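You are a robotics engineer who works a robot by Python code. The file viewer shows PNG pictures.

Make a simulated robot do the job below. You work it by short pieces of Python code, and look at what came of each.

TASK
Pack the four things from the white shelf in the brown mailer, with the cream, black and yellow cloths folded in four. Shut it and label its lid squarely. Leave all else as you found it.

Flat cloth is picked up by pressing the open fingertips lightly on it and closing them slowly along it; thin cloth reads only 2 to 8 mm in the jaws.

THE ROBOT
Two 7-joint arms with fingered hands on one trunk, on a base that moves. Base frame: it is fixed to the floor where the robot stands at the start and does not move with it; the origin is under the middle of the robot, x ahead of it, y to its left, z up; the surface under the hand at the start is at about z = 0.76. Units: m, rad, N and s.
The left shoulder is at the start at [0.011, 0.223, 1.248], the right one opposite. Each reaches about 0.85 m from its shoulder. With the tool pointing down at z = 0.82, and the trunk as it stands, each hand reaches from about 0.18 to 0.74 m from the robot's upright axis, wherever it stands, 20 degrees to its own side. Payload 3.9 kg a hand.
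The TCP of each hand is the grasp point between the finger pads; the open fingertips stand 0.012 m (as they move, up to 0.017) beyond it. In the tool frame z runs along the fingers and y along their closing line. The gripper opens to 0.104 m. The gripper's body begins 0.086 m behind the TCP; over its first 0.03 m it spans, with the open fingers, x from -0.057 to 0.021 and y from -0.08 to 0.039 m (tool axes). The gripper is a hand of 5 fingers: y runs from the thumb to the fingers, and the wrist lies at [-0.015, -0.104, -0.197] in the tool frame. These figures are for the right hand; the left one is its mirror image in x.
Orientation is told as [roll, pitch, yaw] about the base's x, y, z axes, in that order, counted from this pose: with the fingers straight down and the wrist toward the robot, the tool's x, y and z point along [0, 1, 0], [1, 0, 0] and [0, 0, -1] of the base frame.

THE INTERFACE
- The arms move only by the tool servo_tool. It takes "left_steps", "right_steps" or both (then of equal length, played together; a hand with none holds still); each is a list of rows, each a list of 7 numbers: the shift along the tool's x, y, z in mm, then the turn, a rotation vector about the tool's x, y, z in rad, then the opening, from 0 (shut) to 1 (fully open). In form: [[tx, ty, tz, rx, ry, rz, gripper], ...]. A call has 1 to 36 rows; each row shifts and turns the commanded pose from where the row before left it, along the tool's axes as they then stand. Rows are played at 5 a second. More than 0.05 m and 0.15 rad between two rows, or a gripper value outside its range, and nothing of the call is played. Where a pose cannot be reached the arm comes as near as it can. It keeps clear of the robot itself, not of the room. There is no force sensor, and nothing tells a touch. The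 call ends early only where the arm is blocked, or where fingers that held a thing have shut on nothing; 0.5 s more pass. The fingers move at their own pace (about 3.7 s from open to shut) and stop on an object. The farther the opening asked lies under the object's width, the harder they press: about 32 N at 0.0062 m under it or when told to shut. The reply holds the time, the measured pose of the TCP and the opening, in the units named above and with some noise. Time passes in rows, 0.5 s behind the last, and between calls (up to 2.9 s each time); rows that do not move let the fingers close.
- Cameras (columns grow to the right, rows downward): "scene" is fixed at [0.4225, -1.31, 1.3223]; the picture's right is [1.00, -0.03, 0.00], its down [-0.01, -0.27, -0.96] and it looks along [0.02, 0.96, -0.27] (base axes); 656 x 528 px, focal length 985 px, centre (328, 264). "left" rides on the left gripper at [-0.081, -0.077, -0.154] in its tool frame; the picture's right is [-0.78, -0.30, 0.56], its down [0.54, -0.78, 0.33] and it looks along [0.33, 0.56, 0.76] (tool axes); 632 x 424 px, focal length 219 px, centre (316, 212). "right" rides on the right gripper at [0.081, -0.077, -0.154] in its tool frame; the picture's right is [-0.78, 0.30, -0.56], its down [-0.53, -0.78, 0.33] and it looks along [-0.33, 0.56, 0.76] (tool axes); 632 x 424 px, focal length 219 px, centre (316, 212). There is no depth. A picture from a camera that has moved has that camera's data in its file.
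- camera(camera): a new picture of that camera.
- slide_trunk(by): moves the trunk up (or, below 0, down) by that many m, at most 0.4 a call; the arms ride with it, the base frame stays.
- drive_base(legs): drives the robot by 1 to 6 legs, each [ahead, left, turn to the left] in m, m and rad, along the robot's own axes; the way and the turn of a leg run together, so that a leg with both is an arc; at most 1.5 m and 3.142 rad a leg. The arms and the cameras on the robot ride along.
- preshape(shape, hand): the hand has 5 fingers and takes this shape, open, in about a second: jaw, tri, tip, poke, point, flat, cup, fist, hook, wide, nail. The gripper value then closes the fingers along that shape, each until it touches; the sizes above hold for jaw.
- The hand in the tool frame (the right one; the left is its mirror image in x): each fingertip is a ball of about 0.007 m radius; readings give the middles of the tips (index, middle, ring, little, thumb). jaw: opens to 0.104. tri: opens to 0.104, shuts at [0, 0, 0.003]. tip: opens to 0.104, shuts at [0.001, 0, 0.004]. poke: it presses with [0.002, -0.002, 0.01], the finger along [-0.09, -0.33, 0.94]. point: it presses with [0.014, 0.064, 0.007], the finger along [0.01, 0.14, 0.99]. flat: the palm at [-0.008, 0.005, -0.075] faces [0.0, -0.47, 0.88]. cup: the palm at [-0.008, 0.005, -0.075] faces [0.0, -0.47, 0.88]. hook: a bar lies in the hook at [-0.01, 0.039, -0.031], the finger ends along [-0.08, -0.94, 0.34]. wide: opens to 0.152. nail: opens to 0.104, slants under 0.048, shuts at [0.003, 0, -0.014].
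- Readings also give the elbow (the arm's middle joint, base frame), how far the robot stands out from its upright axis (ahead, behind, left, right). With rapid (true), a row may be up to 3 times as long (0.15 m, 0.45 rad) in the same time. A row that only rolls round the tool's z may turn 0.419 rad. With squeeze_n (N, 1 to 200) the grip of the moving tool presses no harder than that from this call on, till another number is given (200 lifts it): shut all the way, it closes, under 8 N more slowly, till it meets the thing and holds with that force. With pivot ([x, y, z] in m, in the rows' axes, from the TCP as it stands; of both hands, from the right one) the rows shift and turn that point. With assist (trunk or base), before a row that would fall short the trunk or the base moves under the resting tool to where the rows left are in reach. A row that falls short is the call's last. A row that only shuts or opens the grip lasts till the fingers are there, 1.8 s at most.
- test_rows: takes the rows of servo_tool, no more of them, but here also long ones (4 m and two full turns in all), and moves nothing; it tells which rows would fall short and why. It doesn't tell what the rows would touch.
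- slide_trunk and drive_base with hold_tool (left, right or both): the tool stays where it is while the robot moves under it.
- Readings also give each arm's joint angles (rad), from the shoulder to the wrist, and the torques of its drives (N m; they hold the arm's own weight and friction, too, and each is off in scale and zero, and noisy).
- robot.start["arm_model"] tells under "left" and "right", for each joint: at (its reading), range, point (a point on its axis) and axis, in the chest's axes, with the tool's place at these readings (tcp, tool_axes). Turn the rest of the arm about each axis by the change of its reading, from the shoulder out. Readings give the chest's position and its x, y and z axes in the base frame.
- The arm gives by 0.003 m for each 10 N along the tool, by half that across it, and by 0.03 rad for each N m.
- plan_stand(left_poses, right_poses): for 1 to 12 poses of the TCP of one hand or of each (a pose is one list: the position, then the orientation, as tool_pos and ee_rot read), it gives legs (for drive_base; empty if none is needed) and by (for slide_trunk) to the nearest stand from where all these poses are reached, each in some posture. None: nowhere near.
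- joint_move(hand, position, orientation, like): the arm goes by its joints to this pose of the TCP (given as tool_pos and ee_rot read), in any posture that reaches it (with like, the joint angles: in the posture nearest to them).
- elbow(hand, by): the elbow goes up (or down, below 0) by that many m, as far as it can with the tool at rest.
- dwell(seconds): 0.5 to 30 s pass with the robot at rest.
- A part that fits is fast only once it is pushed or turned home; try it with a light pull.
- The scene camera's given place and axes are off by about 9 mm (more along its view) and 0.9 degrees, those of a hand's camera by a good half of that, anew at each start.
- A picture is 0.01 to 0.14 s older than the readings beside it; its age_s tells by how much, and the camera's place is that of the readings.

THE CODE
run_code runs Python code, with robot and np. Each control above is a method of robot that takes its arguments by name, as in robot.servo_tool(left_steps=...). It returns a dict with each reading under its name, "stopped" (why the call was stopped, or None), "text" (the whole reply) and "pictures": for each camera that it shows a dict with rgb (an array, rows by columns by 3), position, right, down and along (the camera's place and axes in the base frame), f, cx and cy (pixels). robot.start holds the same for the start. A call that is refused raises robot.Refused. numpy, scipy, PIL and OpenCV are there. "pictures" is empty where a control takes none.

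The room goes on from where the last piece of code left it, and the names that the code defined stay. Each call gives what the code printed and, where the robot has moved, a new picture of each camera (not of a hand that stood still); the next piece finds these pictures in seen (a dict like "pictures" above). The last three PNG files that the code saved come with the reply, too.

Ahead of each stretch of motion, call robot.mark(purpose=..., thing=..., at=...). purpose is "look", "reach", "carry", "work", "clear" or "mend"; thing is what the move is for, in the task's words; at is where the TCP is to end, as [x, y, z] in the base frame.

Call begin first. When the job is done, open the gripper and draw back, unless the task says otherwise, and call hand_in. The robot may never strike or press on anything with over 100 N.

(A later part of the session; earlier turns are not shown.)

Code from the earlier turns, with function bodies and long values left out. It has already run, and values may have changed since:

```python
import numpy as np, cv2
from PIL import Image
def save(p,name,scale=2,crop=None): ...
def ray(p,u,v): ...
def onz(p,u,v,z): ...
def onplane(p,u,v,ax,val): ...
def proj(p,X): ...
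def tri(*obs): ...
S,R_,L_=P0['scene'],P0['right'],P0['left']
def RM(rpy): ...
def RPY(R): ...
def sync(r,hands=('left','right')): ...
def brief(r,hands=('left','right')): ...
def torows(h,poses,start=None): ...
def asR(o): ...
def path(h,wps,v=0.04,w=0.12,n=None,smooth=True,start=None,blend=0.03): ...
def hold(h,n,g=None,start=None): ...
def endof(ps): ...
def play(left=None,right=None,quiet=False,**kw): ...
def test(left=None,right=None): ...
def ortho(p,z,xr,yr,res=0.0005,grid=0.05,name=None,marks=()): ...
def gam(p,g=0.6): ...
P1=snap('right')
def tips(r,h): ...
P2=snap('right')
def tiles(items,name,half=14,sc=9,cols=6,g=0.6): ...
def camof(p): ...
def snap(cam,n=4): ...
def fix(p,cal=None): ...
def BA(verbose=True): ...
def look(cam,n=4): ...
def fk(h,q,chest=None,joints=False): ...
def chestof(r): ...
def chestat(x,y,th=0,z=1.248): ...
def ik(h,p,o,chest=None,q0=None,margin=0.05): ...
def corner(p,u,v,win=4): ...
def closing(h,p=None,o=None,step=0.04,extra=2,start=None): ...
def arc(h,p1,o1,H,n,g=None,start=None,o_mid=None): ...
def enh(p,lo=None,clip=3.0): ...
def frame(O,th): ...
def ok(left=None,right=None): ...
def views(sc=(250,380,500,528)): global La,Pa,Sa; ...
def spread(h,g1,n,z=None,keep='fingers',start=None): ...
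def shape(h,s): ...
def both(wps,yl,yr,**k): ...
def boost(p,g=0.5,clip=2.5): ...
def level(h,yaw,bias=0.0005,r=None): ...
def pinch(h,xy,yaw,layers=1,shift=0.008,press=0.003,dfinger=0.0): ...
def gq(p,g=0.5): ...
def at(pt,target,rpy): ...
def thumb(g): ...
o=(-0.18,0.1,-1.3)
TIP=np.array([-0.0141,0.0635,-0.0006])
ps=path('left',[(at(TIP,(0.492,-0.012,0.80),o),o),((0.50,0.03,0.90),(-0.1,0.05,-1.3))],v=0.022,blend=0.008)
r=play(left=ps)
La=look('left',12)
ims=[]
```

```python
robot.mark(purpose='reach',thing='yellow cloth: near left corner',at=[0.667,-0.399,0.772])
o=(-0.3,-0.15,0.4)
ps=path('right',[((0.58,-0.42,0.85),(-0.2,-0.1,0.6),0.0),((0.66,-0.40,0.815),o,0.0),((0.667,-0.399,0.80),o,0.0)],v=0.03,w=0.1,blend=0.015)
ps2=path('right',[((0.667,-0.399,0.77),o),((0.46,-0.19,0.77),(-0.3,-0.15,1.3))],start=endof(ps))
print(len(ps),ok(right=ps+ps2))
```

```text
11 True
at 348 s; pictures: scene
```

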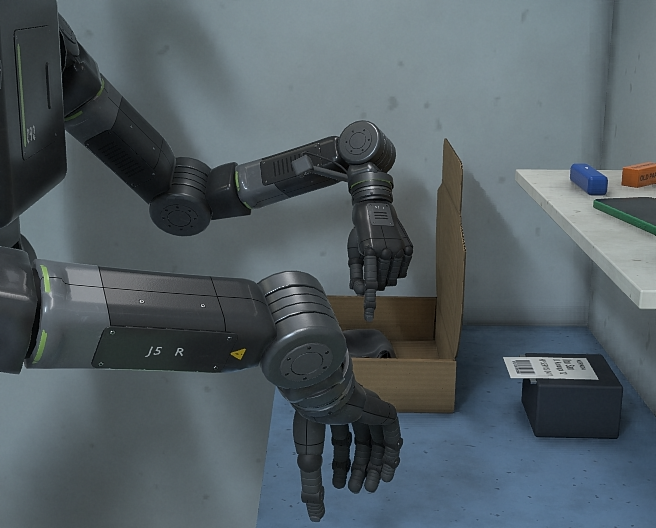

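```python
r=play(right=ps); print(tips(r,'right').round(4))
Pa=look('right',8); La=look('left',8)
ortho(gq(Pa,0.7),0.768,(0.58,0.88),(-0.58,-0.32),res=0.0003,name='a.png',marks=[(0.667,-0.399)]); save(gam(Pa,0.7),'b.png',5,(230,130,430,330))
```

```text
t=351.3 stopped=None base=[0.042, -0.1576, 0.01]
 right [0.6671, -0.3988, 0.8002] [-0.302, -0.152, 0.401] w=0.0000 err(mm)=[0.1 0.2 0.2] elbow=[0.249, -0.522, 1.025]
[[ 0.6689 -0.3922  0.7948]
 [ 0.6731 -0.4084  0.7997]
 [ 0.6798 -0.422   0.8089]
 [ 0.6832 -0.4325  0.8248]
 [ 0.6624 -0.4017  0.7961]]
at 351 s; pictures: scene, right, a.png, b.png
```

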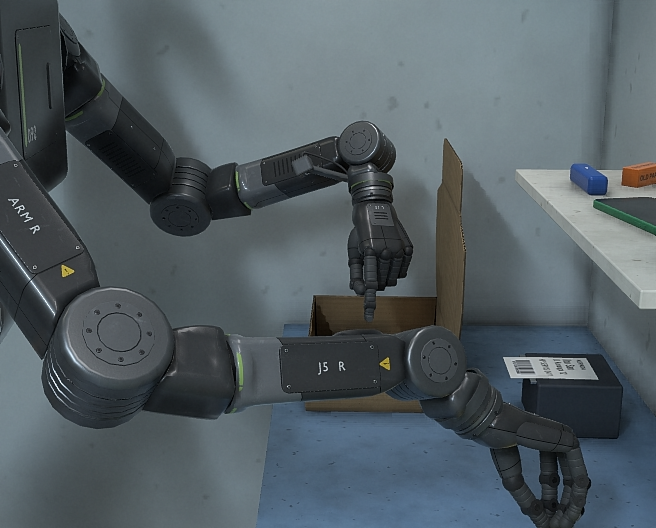

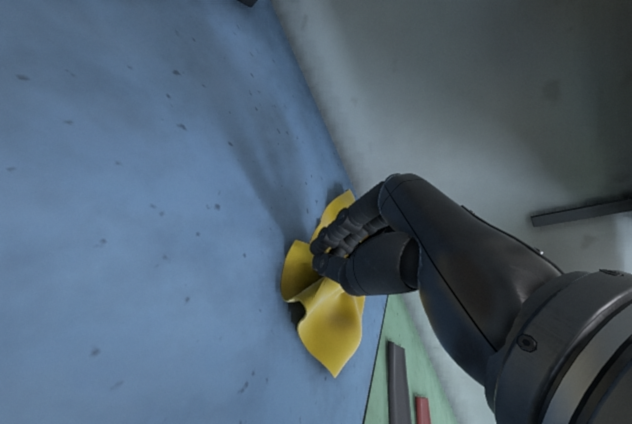

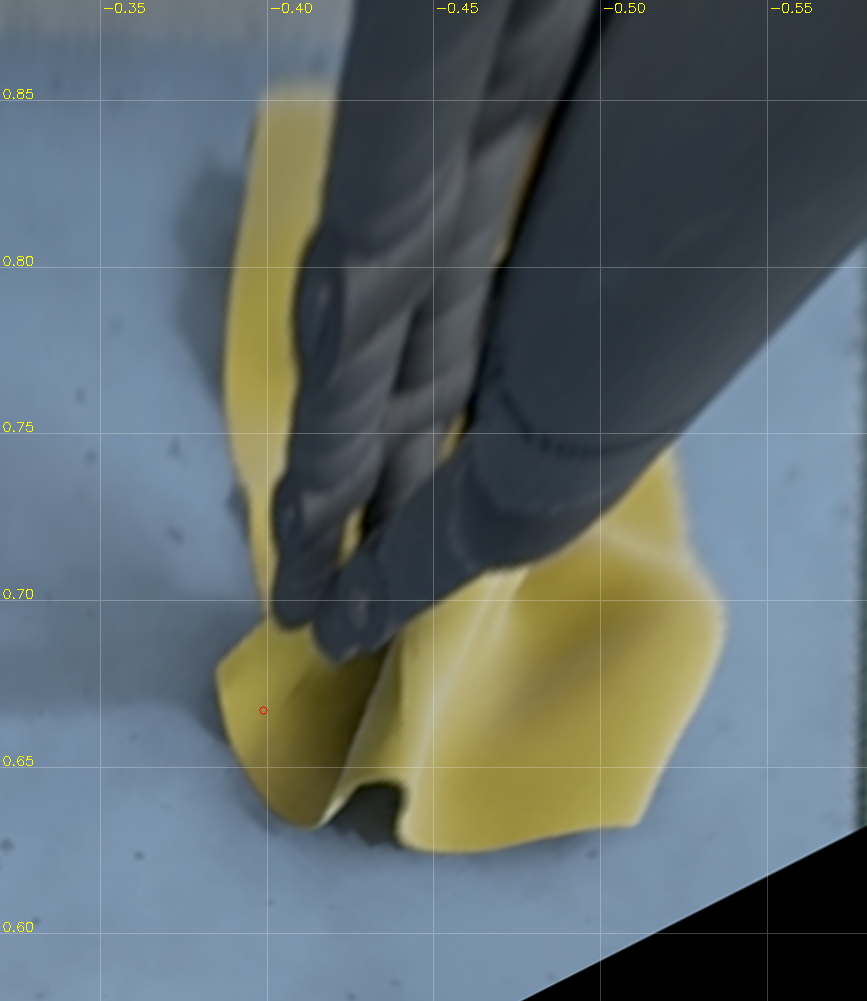

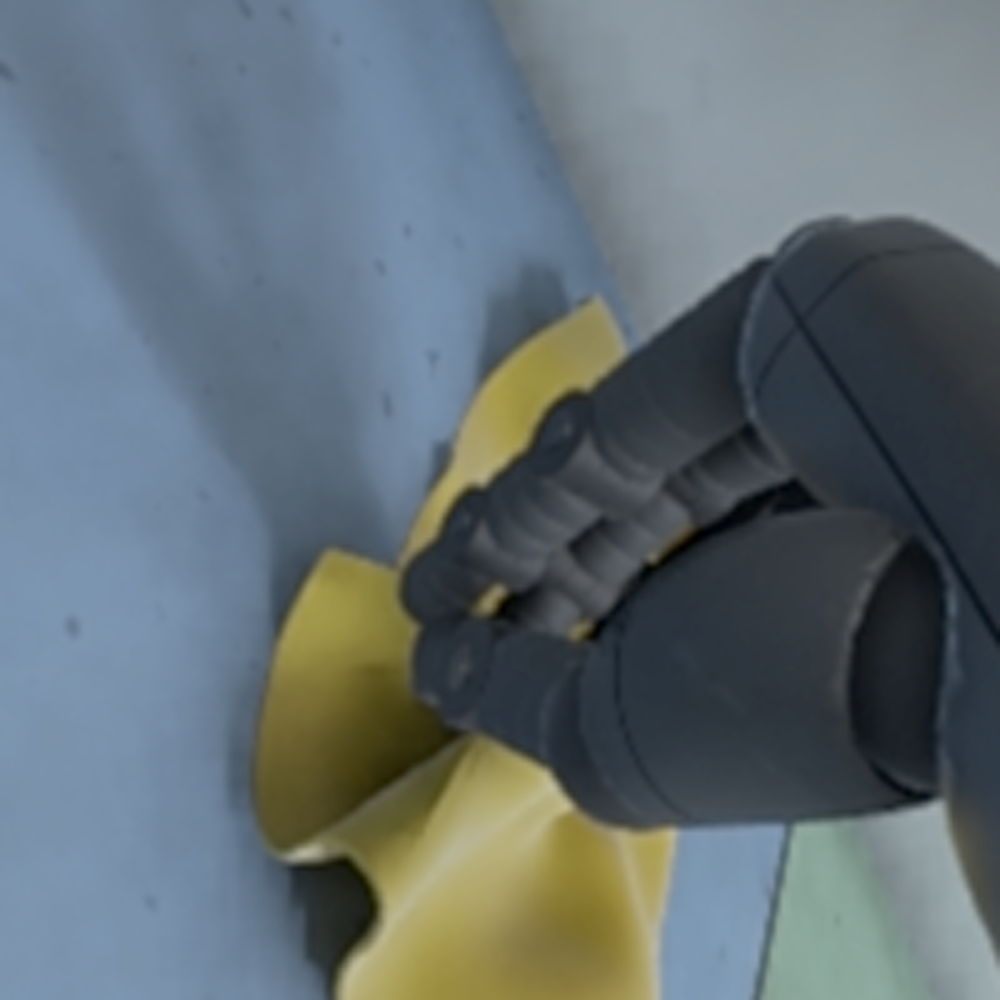

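```python
robot.mark(purpose='work',thing='yellow cloth: slide it out from under the shelf',at=[0.462,-0.19,0.771])
ps=path('right',[((0.667,-0.402,0.771),o)],n=3,blend=0)
ps+=path('right',[((0.60,-0.35,0.771),(-0.3,-0.15,0.75))],v=0.016,start=endof(ps),blend=0)
r=play(right=ps); print(tips(r,'right')[[0,1,4]].round(4))
Pa=look('right',6); La=look('left',8)
save(gam(Pa,0.7),'a.png',4,(230,130,460,400)); ortho(gq(La,0.7),0.765,(0.50,0.88),(-0.58,-0.25),res=0.0005,name='b.png')
```

```text
t=353.7 stopped=None base=[0.042, -0.1576, 0.01]
 right [0.6015, -0.3506, 0.7729] [-0.305, -0.154, 0.747] w=0.0000 err(mm)=[ 1.5 -0.6  1.9] elbow=[0.223, -0.558, 1.03]
[[ 0.5982 -0.3474  0.7684]
 [ 0.6109 -0.3582  0.7741]
 [ 0.6059 -0.3496  0.7745]]
at 361 s; pictures: scene, right, a.png, b.png
```

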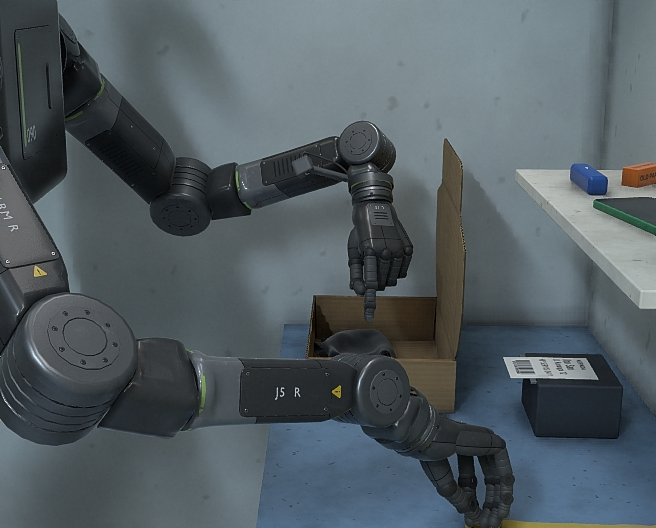

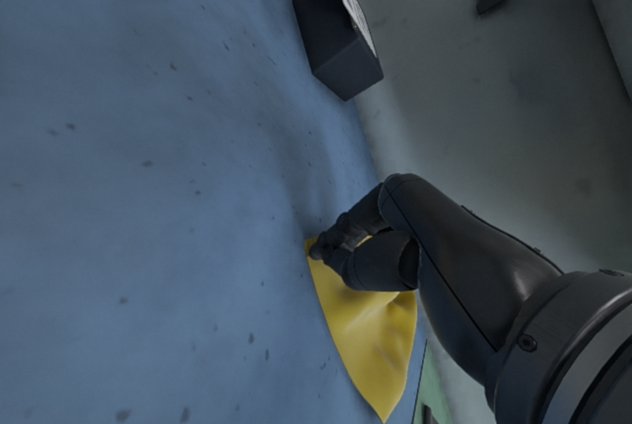

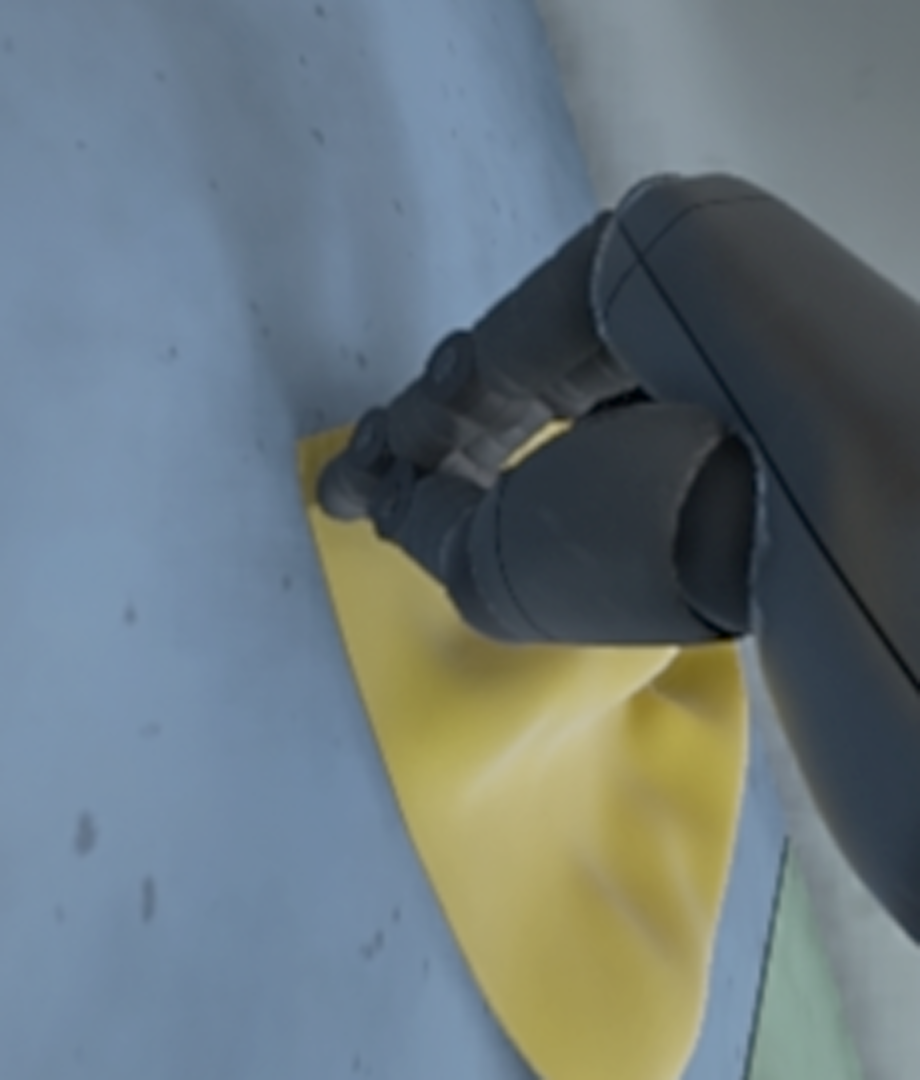

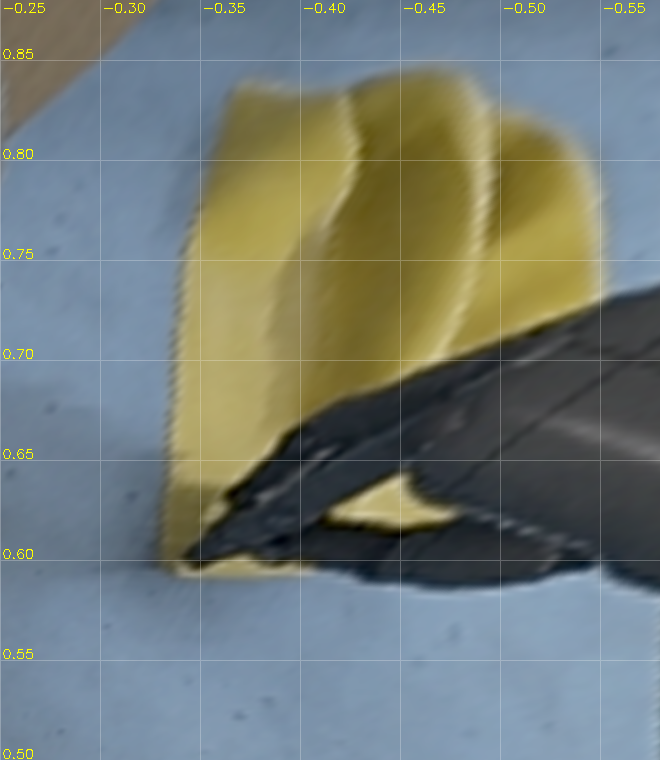

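```python
ps=path('right',[((0.464,-0.170,0.7712),(-0.3,-0.15,1.0))],v=0.022,blend=0)
r=play(right=ps); print(tips(r,'right')[[0,1,4]].round(4))
robot.mark(purpose='reach',thing='yellow cloth: near right corner',at=[0.48,-0.37,0.84])
ps=path('right',[((0.464,-0.175,0.80),(-0.25,-0.12,1.05),0.08),((0.47,-0.26,0.84),(-0.1,-0.05,1.3),0.35),((0.48,-0.365,0.845),(0,0,1.55),0.42)],v=0.03,blend=0.012)
r=play(right=ps)
Pa=look('right',6); La=look('left',8); Sa=look('scene')
ortho(gq(Pa,0.7),0.763,(0.40,0.76),(-0.46,-0.10),res=0.0004,name='a.png'); ortho(gq(La,0.7),0.763,(0.40,0.76),(-0.46,-0.10),res=0.0004,name='b.png')
```

```text
t=365.5 stopped=None base=[0.042, -0.1576, 0.01]
 right [0.4644, -0.1696, 0.773] [-0.305, -0.154, 1.004] w=0.0000 err(mm)=[0.4 0.4 1.8] elbow=[0.181, -0.505, 0.971]
[[ 0.4604 -0.1673  0.7685]
 [ 0.4771 -0.1753  0.7736]
 [ 0.4676 -0.1671  0.7756]]
t=369.0 stopped=None base=[0.042, -0.1576, 0.01]
 right [0.4801, -0.3642, 0.845] [0.0, -0.002, 1.546] w=0.0428 err(mm)=[0.1 0.8 0. ] elbow=[0.23, -0.613, 1.098]
at 369 s; pictures: scene, right, a.png, b.png
```

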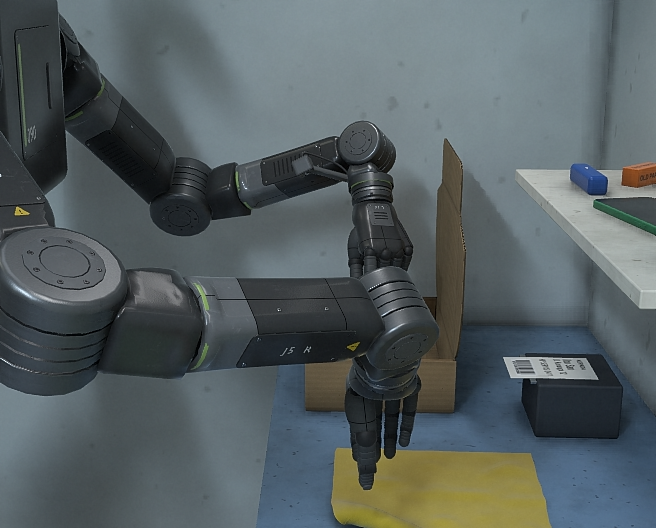

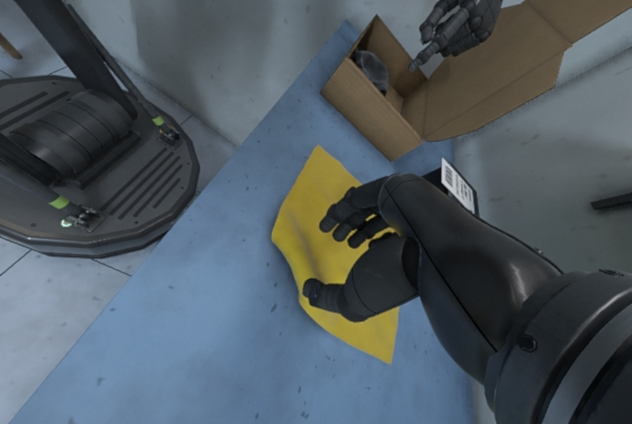

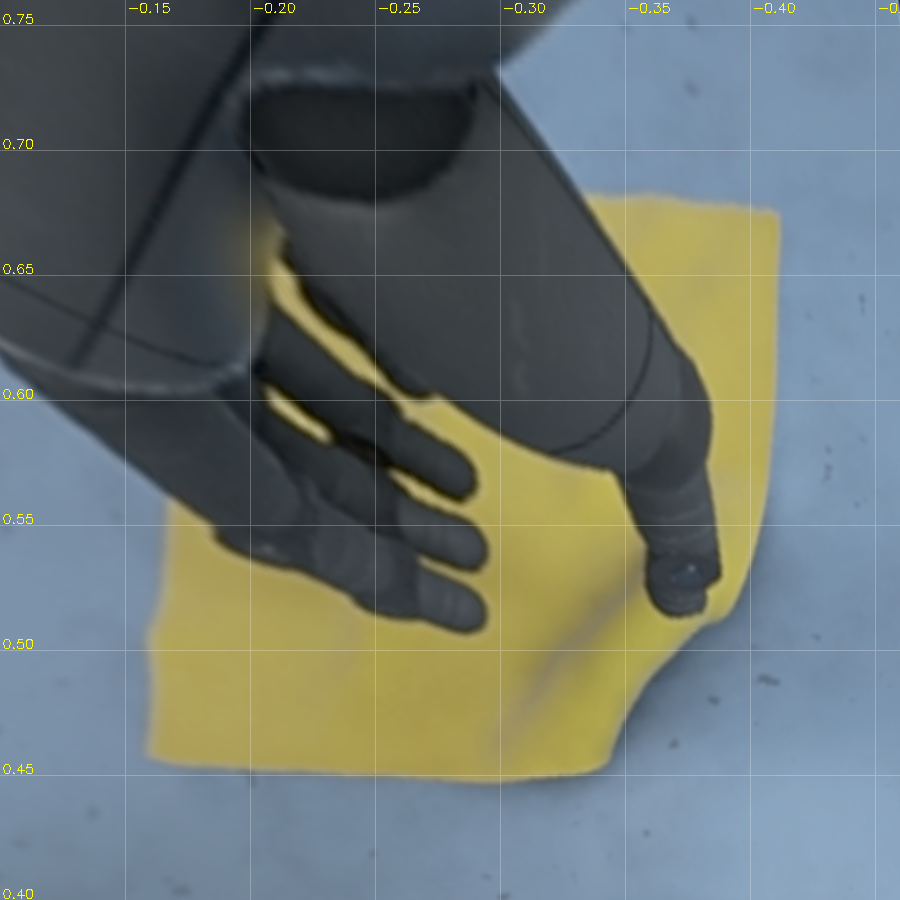

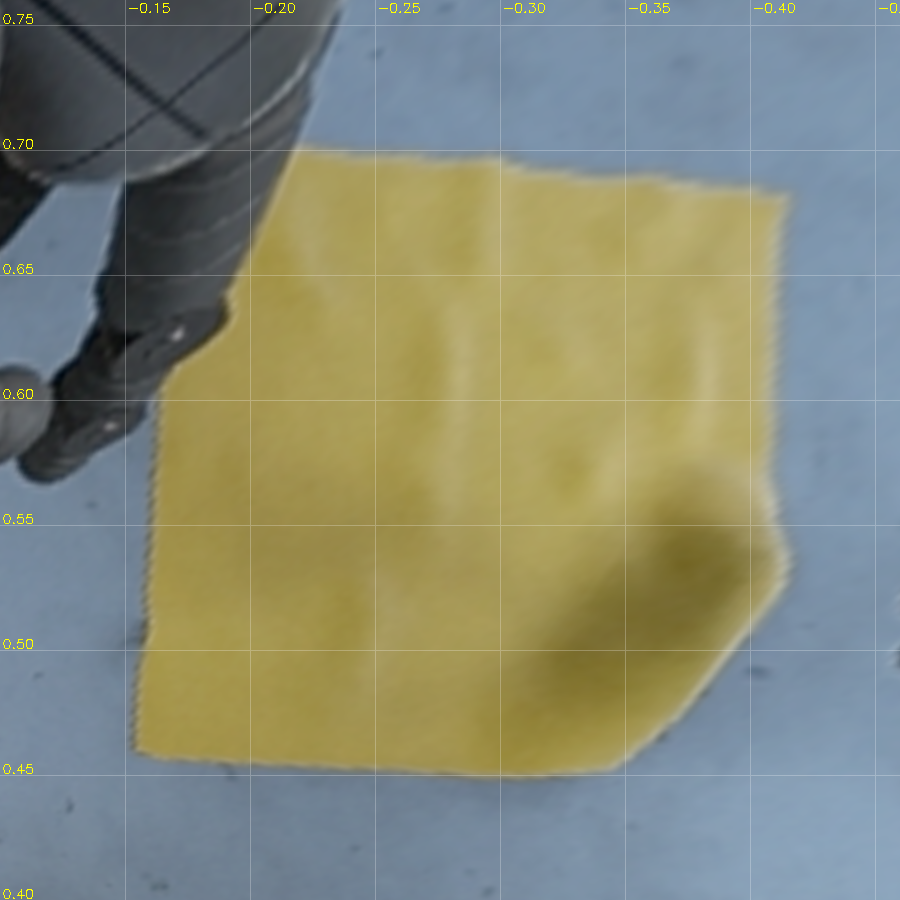

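```python
robot.mark(purpose='reach',thing='yellow cloth: its middle',at=[0.576,-0.284,0.77])
o0=(0,-0.017,-0.1); o1=(0,-0.017,1.55)
ps=path('right',[((0.55,-0.31,0.835),(0,-0.01,0.4),0.95),((0.576,-0.284,0.80),o0,0.95)],v=0.03,w=0.125,blend=0.01)
ps+=path('right',[((0.576,-0.284,0.770),o0)],n=3,blend=0,start=endof(ps))
ps2=path('right',[((0.568,-0.272,0.770),o1)],w=0.085,start=endof(ps))
print(len(ps),len(ps2),ok(right=ps+ps2))
```

```text
18 21 True
at 369 s; pictures: scene
```

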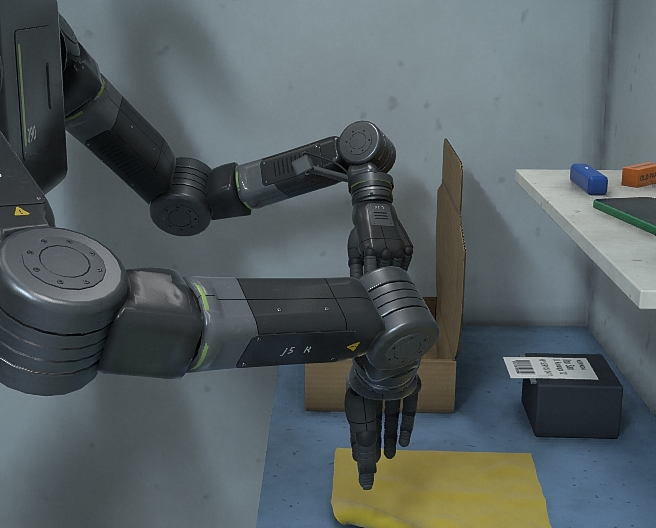

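```python
r=play(right=ps); print(tips(r,'right')[[0,1,2,4]].round(4))
robot.mark(purpose='work',thing='yellow cloth: turn it a quarter turn',at=[0.568,-0.272,0.77])
r=play(right=ps2); print(tips(r,'right')[[0,1,2,4]].round(4))
Pa=look('right',6); La=look('left',8); Sa=look('scene')
ortho(gq(Pa,0.7),0.763,(0.40,0.76),(-0.46,-0.10),res=0.0004,name='a.png'); ortho(gq(La,0.7),0.763,(0.40,0.76),(-0.46,-0.10),res=0.0004,name='b.png')
```

```text
t=373.1 stopped=None base=[0.042, -0.1576, 0.01]
 right [0.5758, -0.2822, 0.7713] [0.0, -0.017, -0.094] w=0.0962 err(mm)=[-0.2  1.8  1.3] elbow=[0.246, -0.492, 1.006]
[[ 0.6278 -0.2815  0.7673]
 [ 0.6319 -0.2981  0.7682]
 [ 0.6305 -0.3153  0.7713]
 [ 0.5173 -0.2771  0.7686]]
t=378.1 stopped=None base=[0.042, -0.1576, 0.01]
 right [0.5686, -0.2701, 0.7712] [-0.005, -0.016, 1.548] w=0.0892 err(mm)=[0.6 1.9 1.2] elbow=[0.3101, -0.476, 1.068]
[[ 0.5633 -0.2139  0.7692]
 [ 0.5816 -0.2143  0.7676]
 [ 0.5977 -0.2131  0.7713]
 [ 0.5664 -0.3229  0.7682]]
at 387 s; pictures: scene, right, a.png, b.png
```

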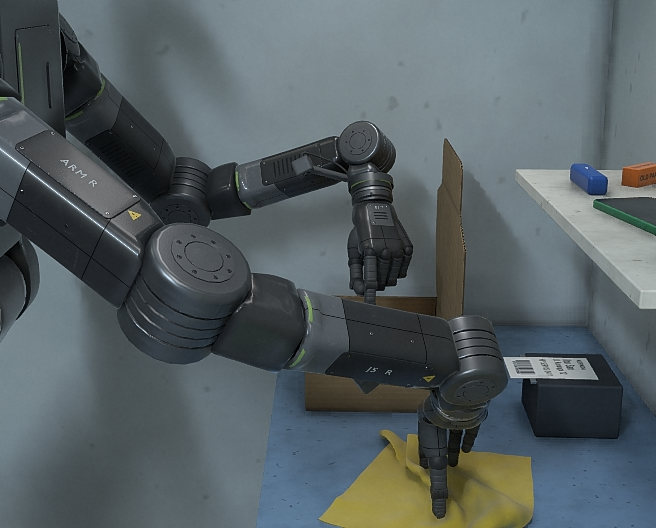

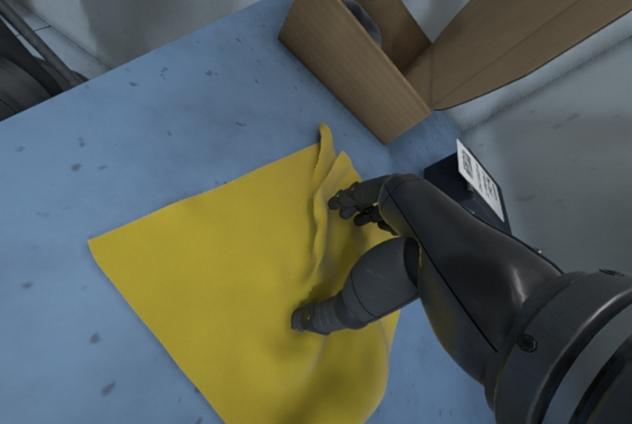

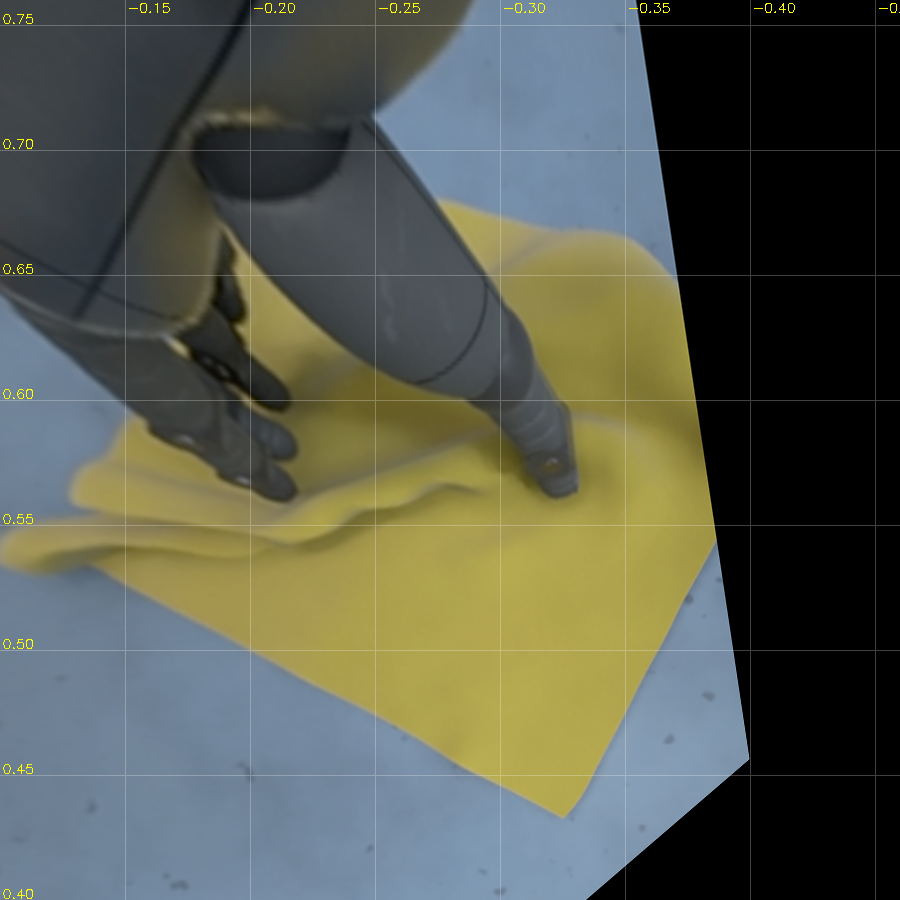

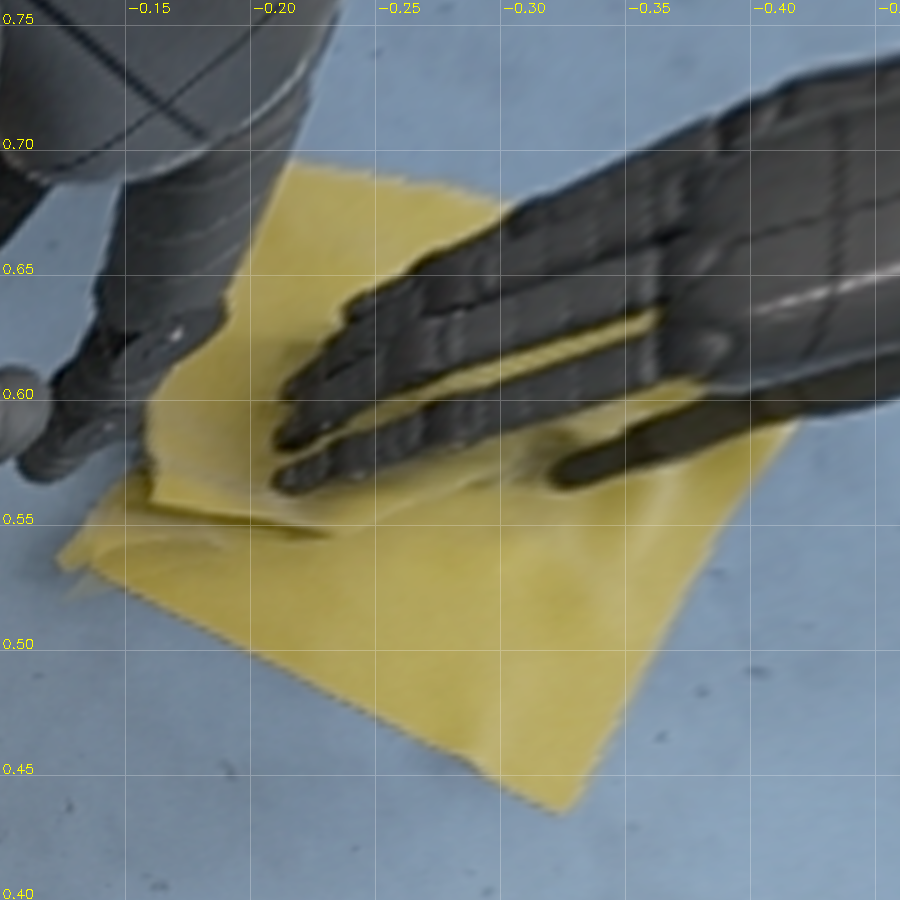

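```python
robot.mark(purpose='reach',thing='yellow cloth: near right corner',at=[0.458,-0.30,0.80])
ps=path('right',[((0.566,-0.272,0.81),(0,-0.017,1.55),0.9),((0.50,-0.29,0.83),(0,-0.02,1.3),0.55),((0.460,-0.302,0.805),(0,-0.02,1.1),0.42)],v=0.022,blend=0.012)
r=play(right=ps)
Pa=look('right',6); La=look('left',8); Sa=look('scene')
ortho(gq(Pa,0.7),0.763,(0.40,0.76),(-0.46,-0.08),res=0.0004,name='a.png'); ortho(gq(La,0.7),0.763,(0.40,0.76),(-0.46,-0.08),res=0.0004,name='b.png'); save(gam(Sa,0.7),'c.png',8,(350,405,490,500))
```

```text
t=390.2 stopped=None base=[0.042, -0.1576, 0.01]
 right [0.4601, -0.3008, 0.805] [0.0, -0.014, 1.103] w=0.0424 err(mm)=[0.1 1.2 0. ] elbow=[0.22, -0.611, 1.084]
at 390 s; pictures: scene, right, a.png, b.png, c.png
```

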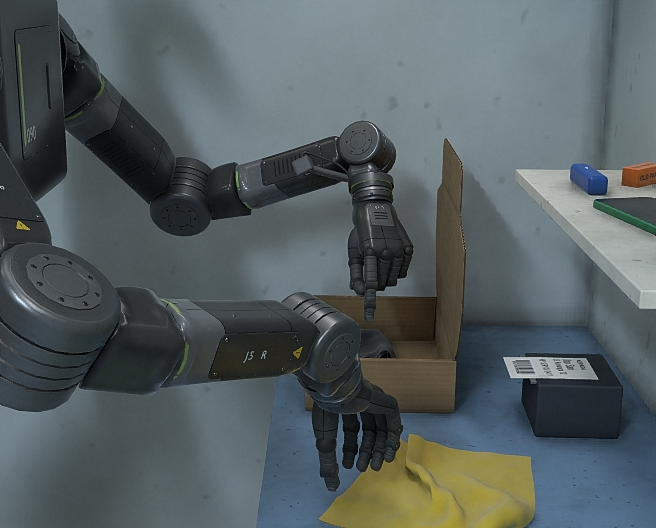

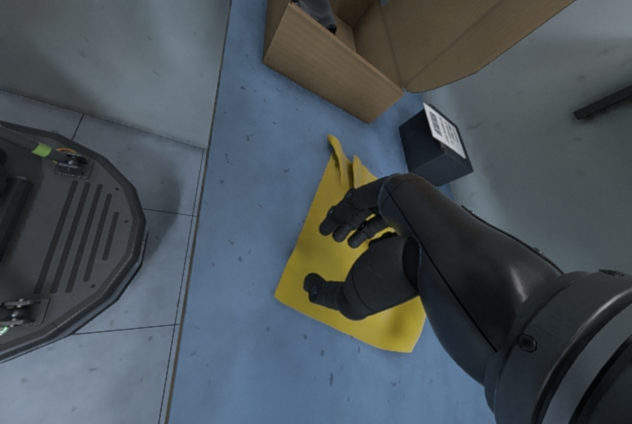

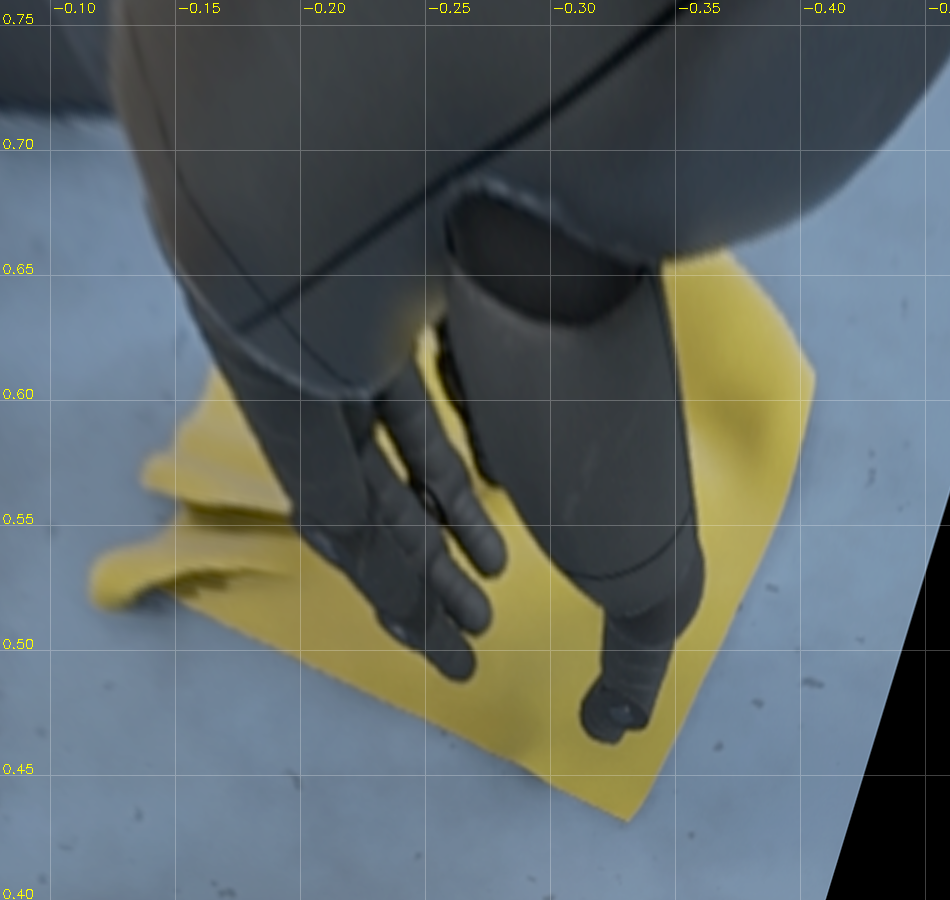

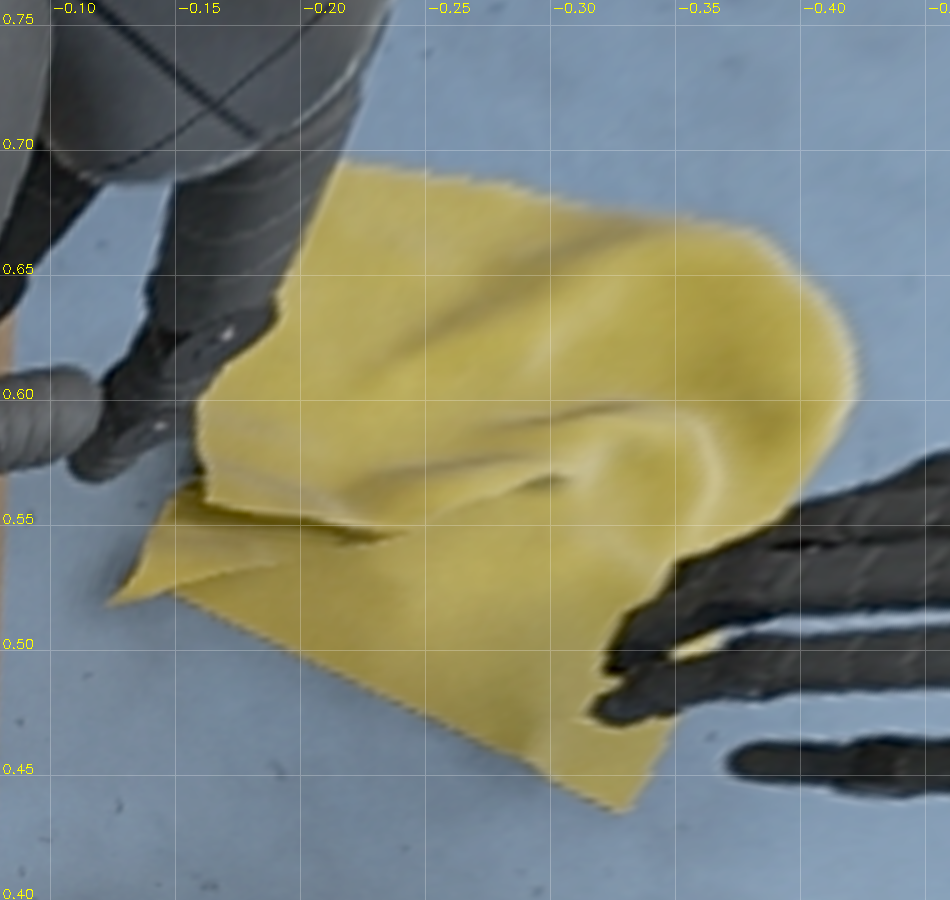

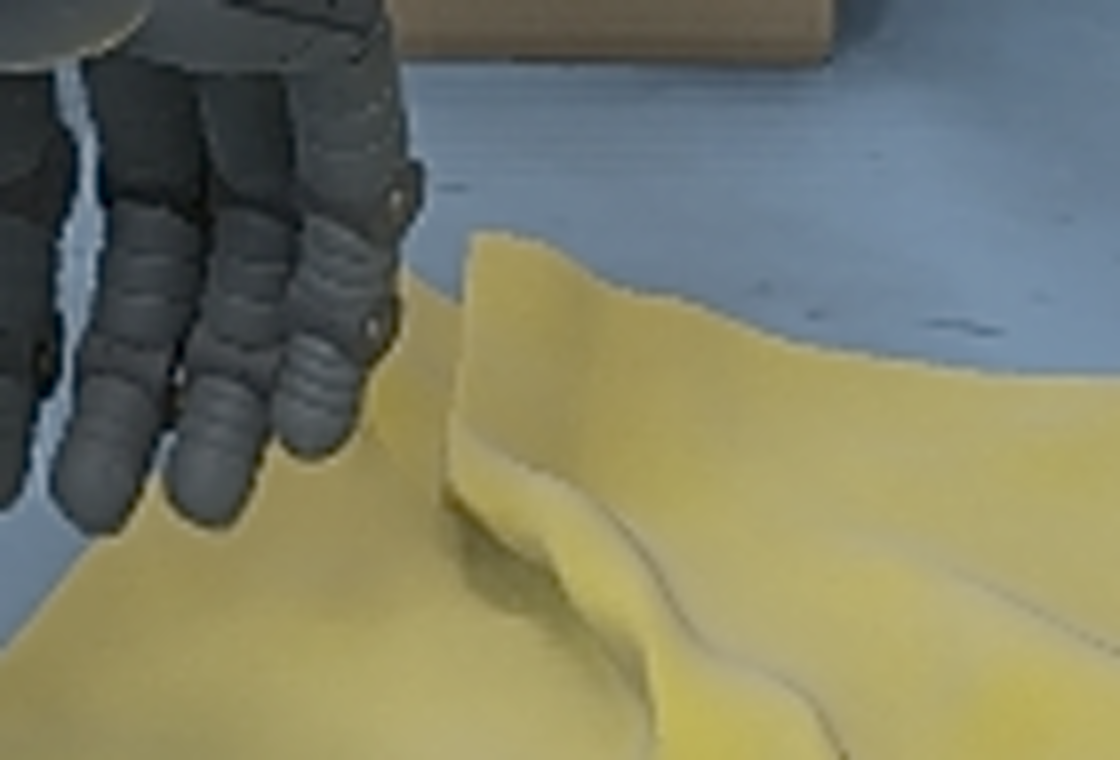

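```python
robot.mark(purpose='reach',thing='yellow cloth: both near corners',at=[0.464,-0.292,0.769])
r=shape('left','jaw')
pr=pinch('right',(0.4592,-0.3035),1.12,layers=1,shift=0.012)
pl=path('left',[((0.495,-0.05,0.89),(0,0,-1.5),0.6),((0.495,-0.13,0.85),(0,0,-1.65),0.42)],n=len(pr)-3)
print(ok(left=pl,right=pr))
r=play(left=pl,right=pr); print(r['stands out'])
Pa=look('right',6); La=look('left',8); Sa=look('scene')
save(gam(La,0.7),'a.png',5,(200,150,440,400)); ortho(gq(Pa,0.7),0.763,(0.40,0.76),(-0.46,-0.08),res=0.0004,name='b.png')
```

```text
left jaw None 0.0953 [[-0.006, 0.059, 0.0032], [0.0106, 0.0499, 0.0045], [0.0276, 0.0544, 0.0019], [0.0432, 0.0469, -0.0141], [-0.0012, -0.0562, 0.0029]]
right pitch -0.030 z 0.7693
True
t=395.1 stopped=None base=[0.042, -0.1576, 0.01]
 left [0.4947, -0.1294, 0.8484] [-0.005, 0.002, -1.651] w=0.0430 err(mm)=[-0.3  0.6 -1.6] elbow=[0.257, 0.119, 0.998]
 right [0.4651, -0.2923, 0.771] [0.0, -0.03, 1.124] w=0.0021 err(mm)=[0.7 0.4 1.7] elbow=[0.226, -0.596, 1.071]
[0.53, 0.33, 0.35, 0.52]
at 395 s; pictures: scene, right, left, a.png, b.png
```

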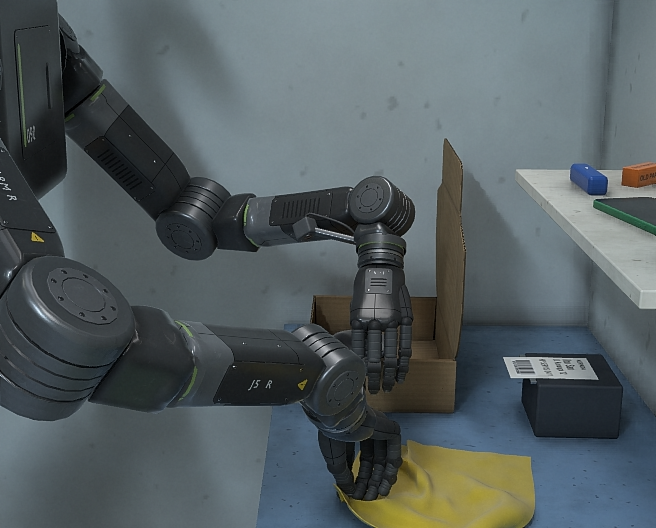

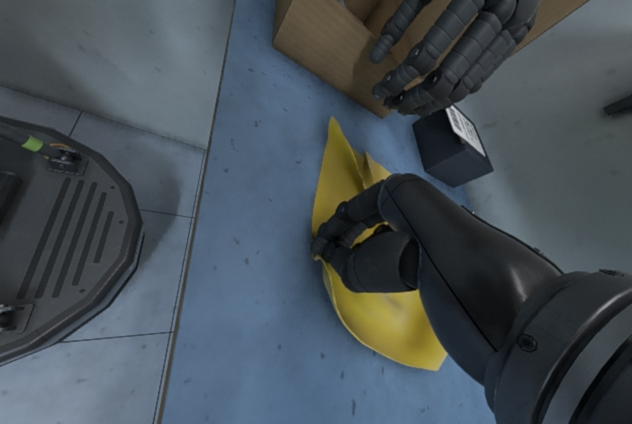

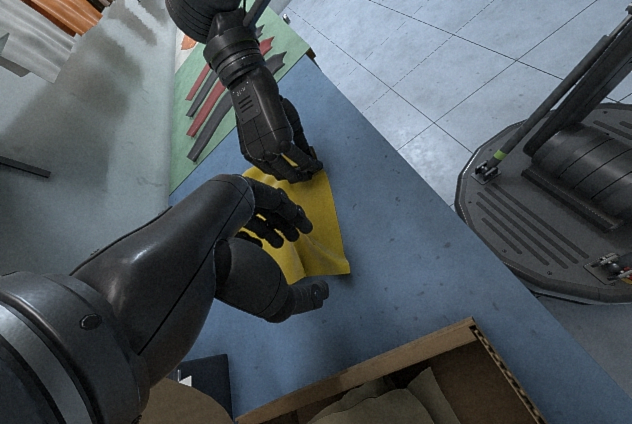

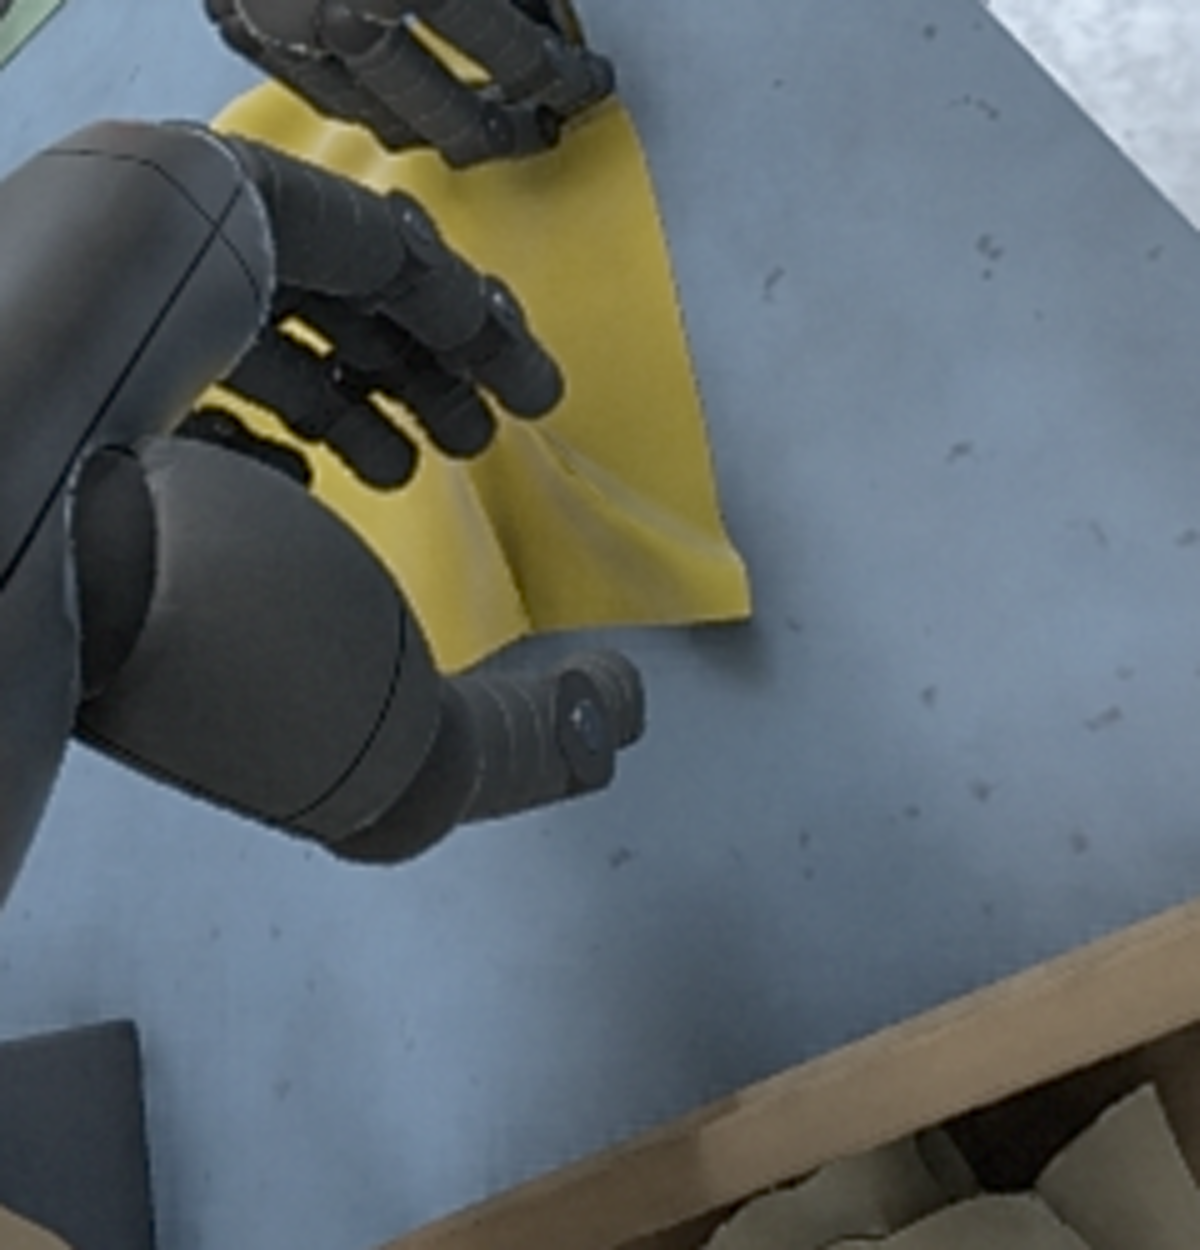

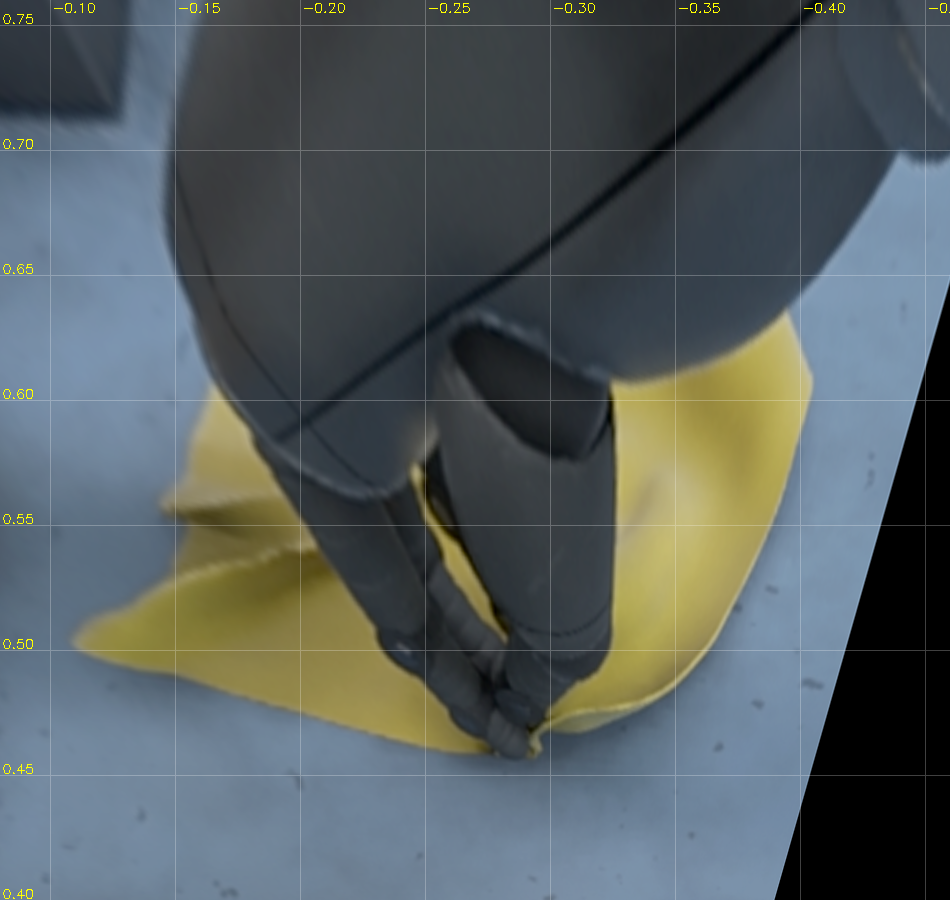

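```python
print(tri((La,200+751/5,150+618/5),(Pa,332.5,115.5)))
for u,v in [(742,560),(722,520),(690,350),(640,140),(640,625),(530,633)]: print((u,v),onz(La,200+u/5,150+v/5,0.762).round(4),onz(La,200+u/5,150+v/5,0.772).round(4))
save(gam(Pa,0.7),'a.png',10,(300,100,400,200))
ortho(gq(La,0.7),0.765,(0.43,0.60),(-0.32,-0.08),res=0.00025,grid=0.02,name='b.png')
```

```text
(array([ 0.4946, -0.1197,  0.7717]), [array([ 0.1, -0. ]), array([0.1, 0. ])])
(742, 560) [ 0.4935 -0.1358  0.762 ] [ 0.4902 -0.1319  0.772 ]
(722, 520) [ 0.4933 -0.147   0.762 ] [ 0.4901 -0.1426  0.772 ]
(690, 350) [ 0.4795 -0.1913  0.762 ] [ 0.4768 -0.1851  0.772 ]
(640, 140) [ 0.4616 -0.2598  0.762 ] [ 0.4596 -0.2507  0.772 ]
(640, 625) [ 0.5247 -0.1364  0.762 ] [ 0.5202 -0.1325  0.772 ]
(530, 633) [ 0.5546 -0.1512  0.762 ] [ 0.5488 -0.1467  0.772 ]
at 395 s; pictures: a.png, b.png
```

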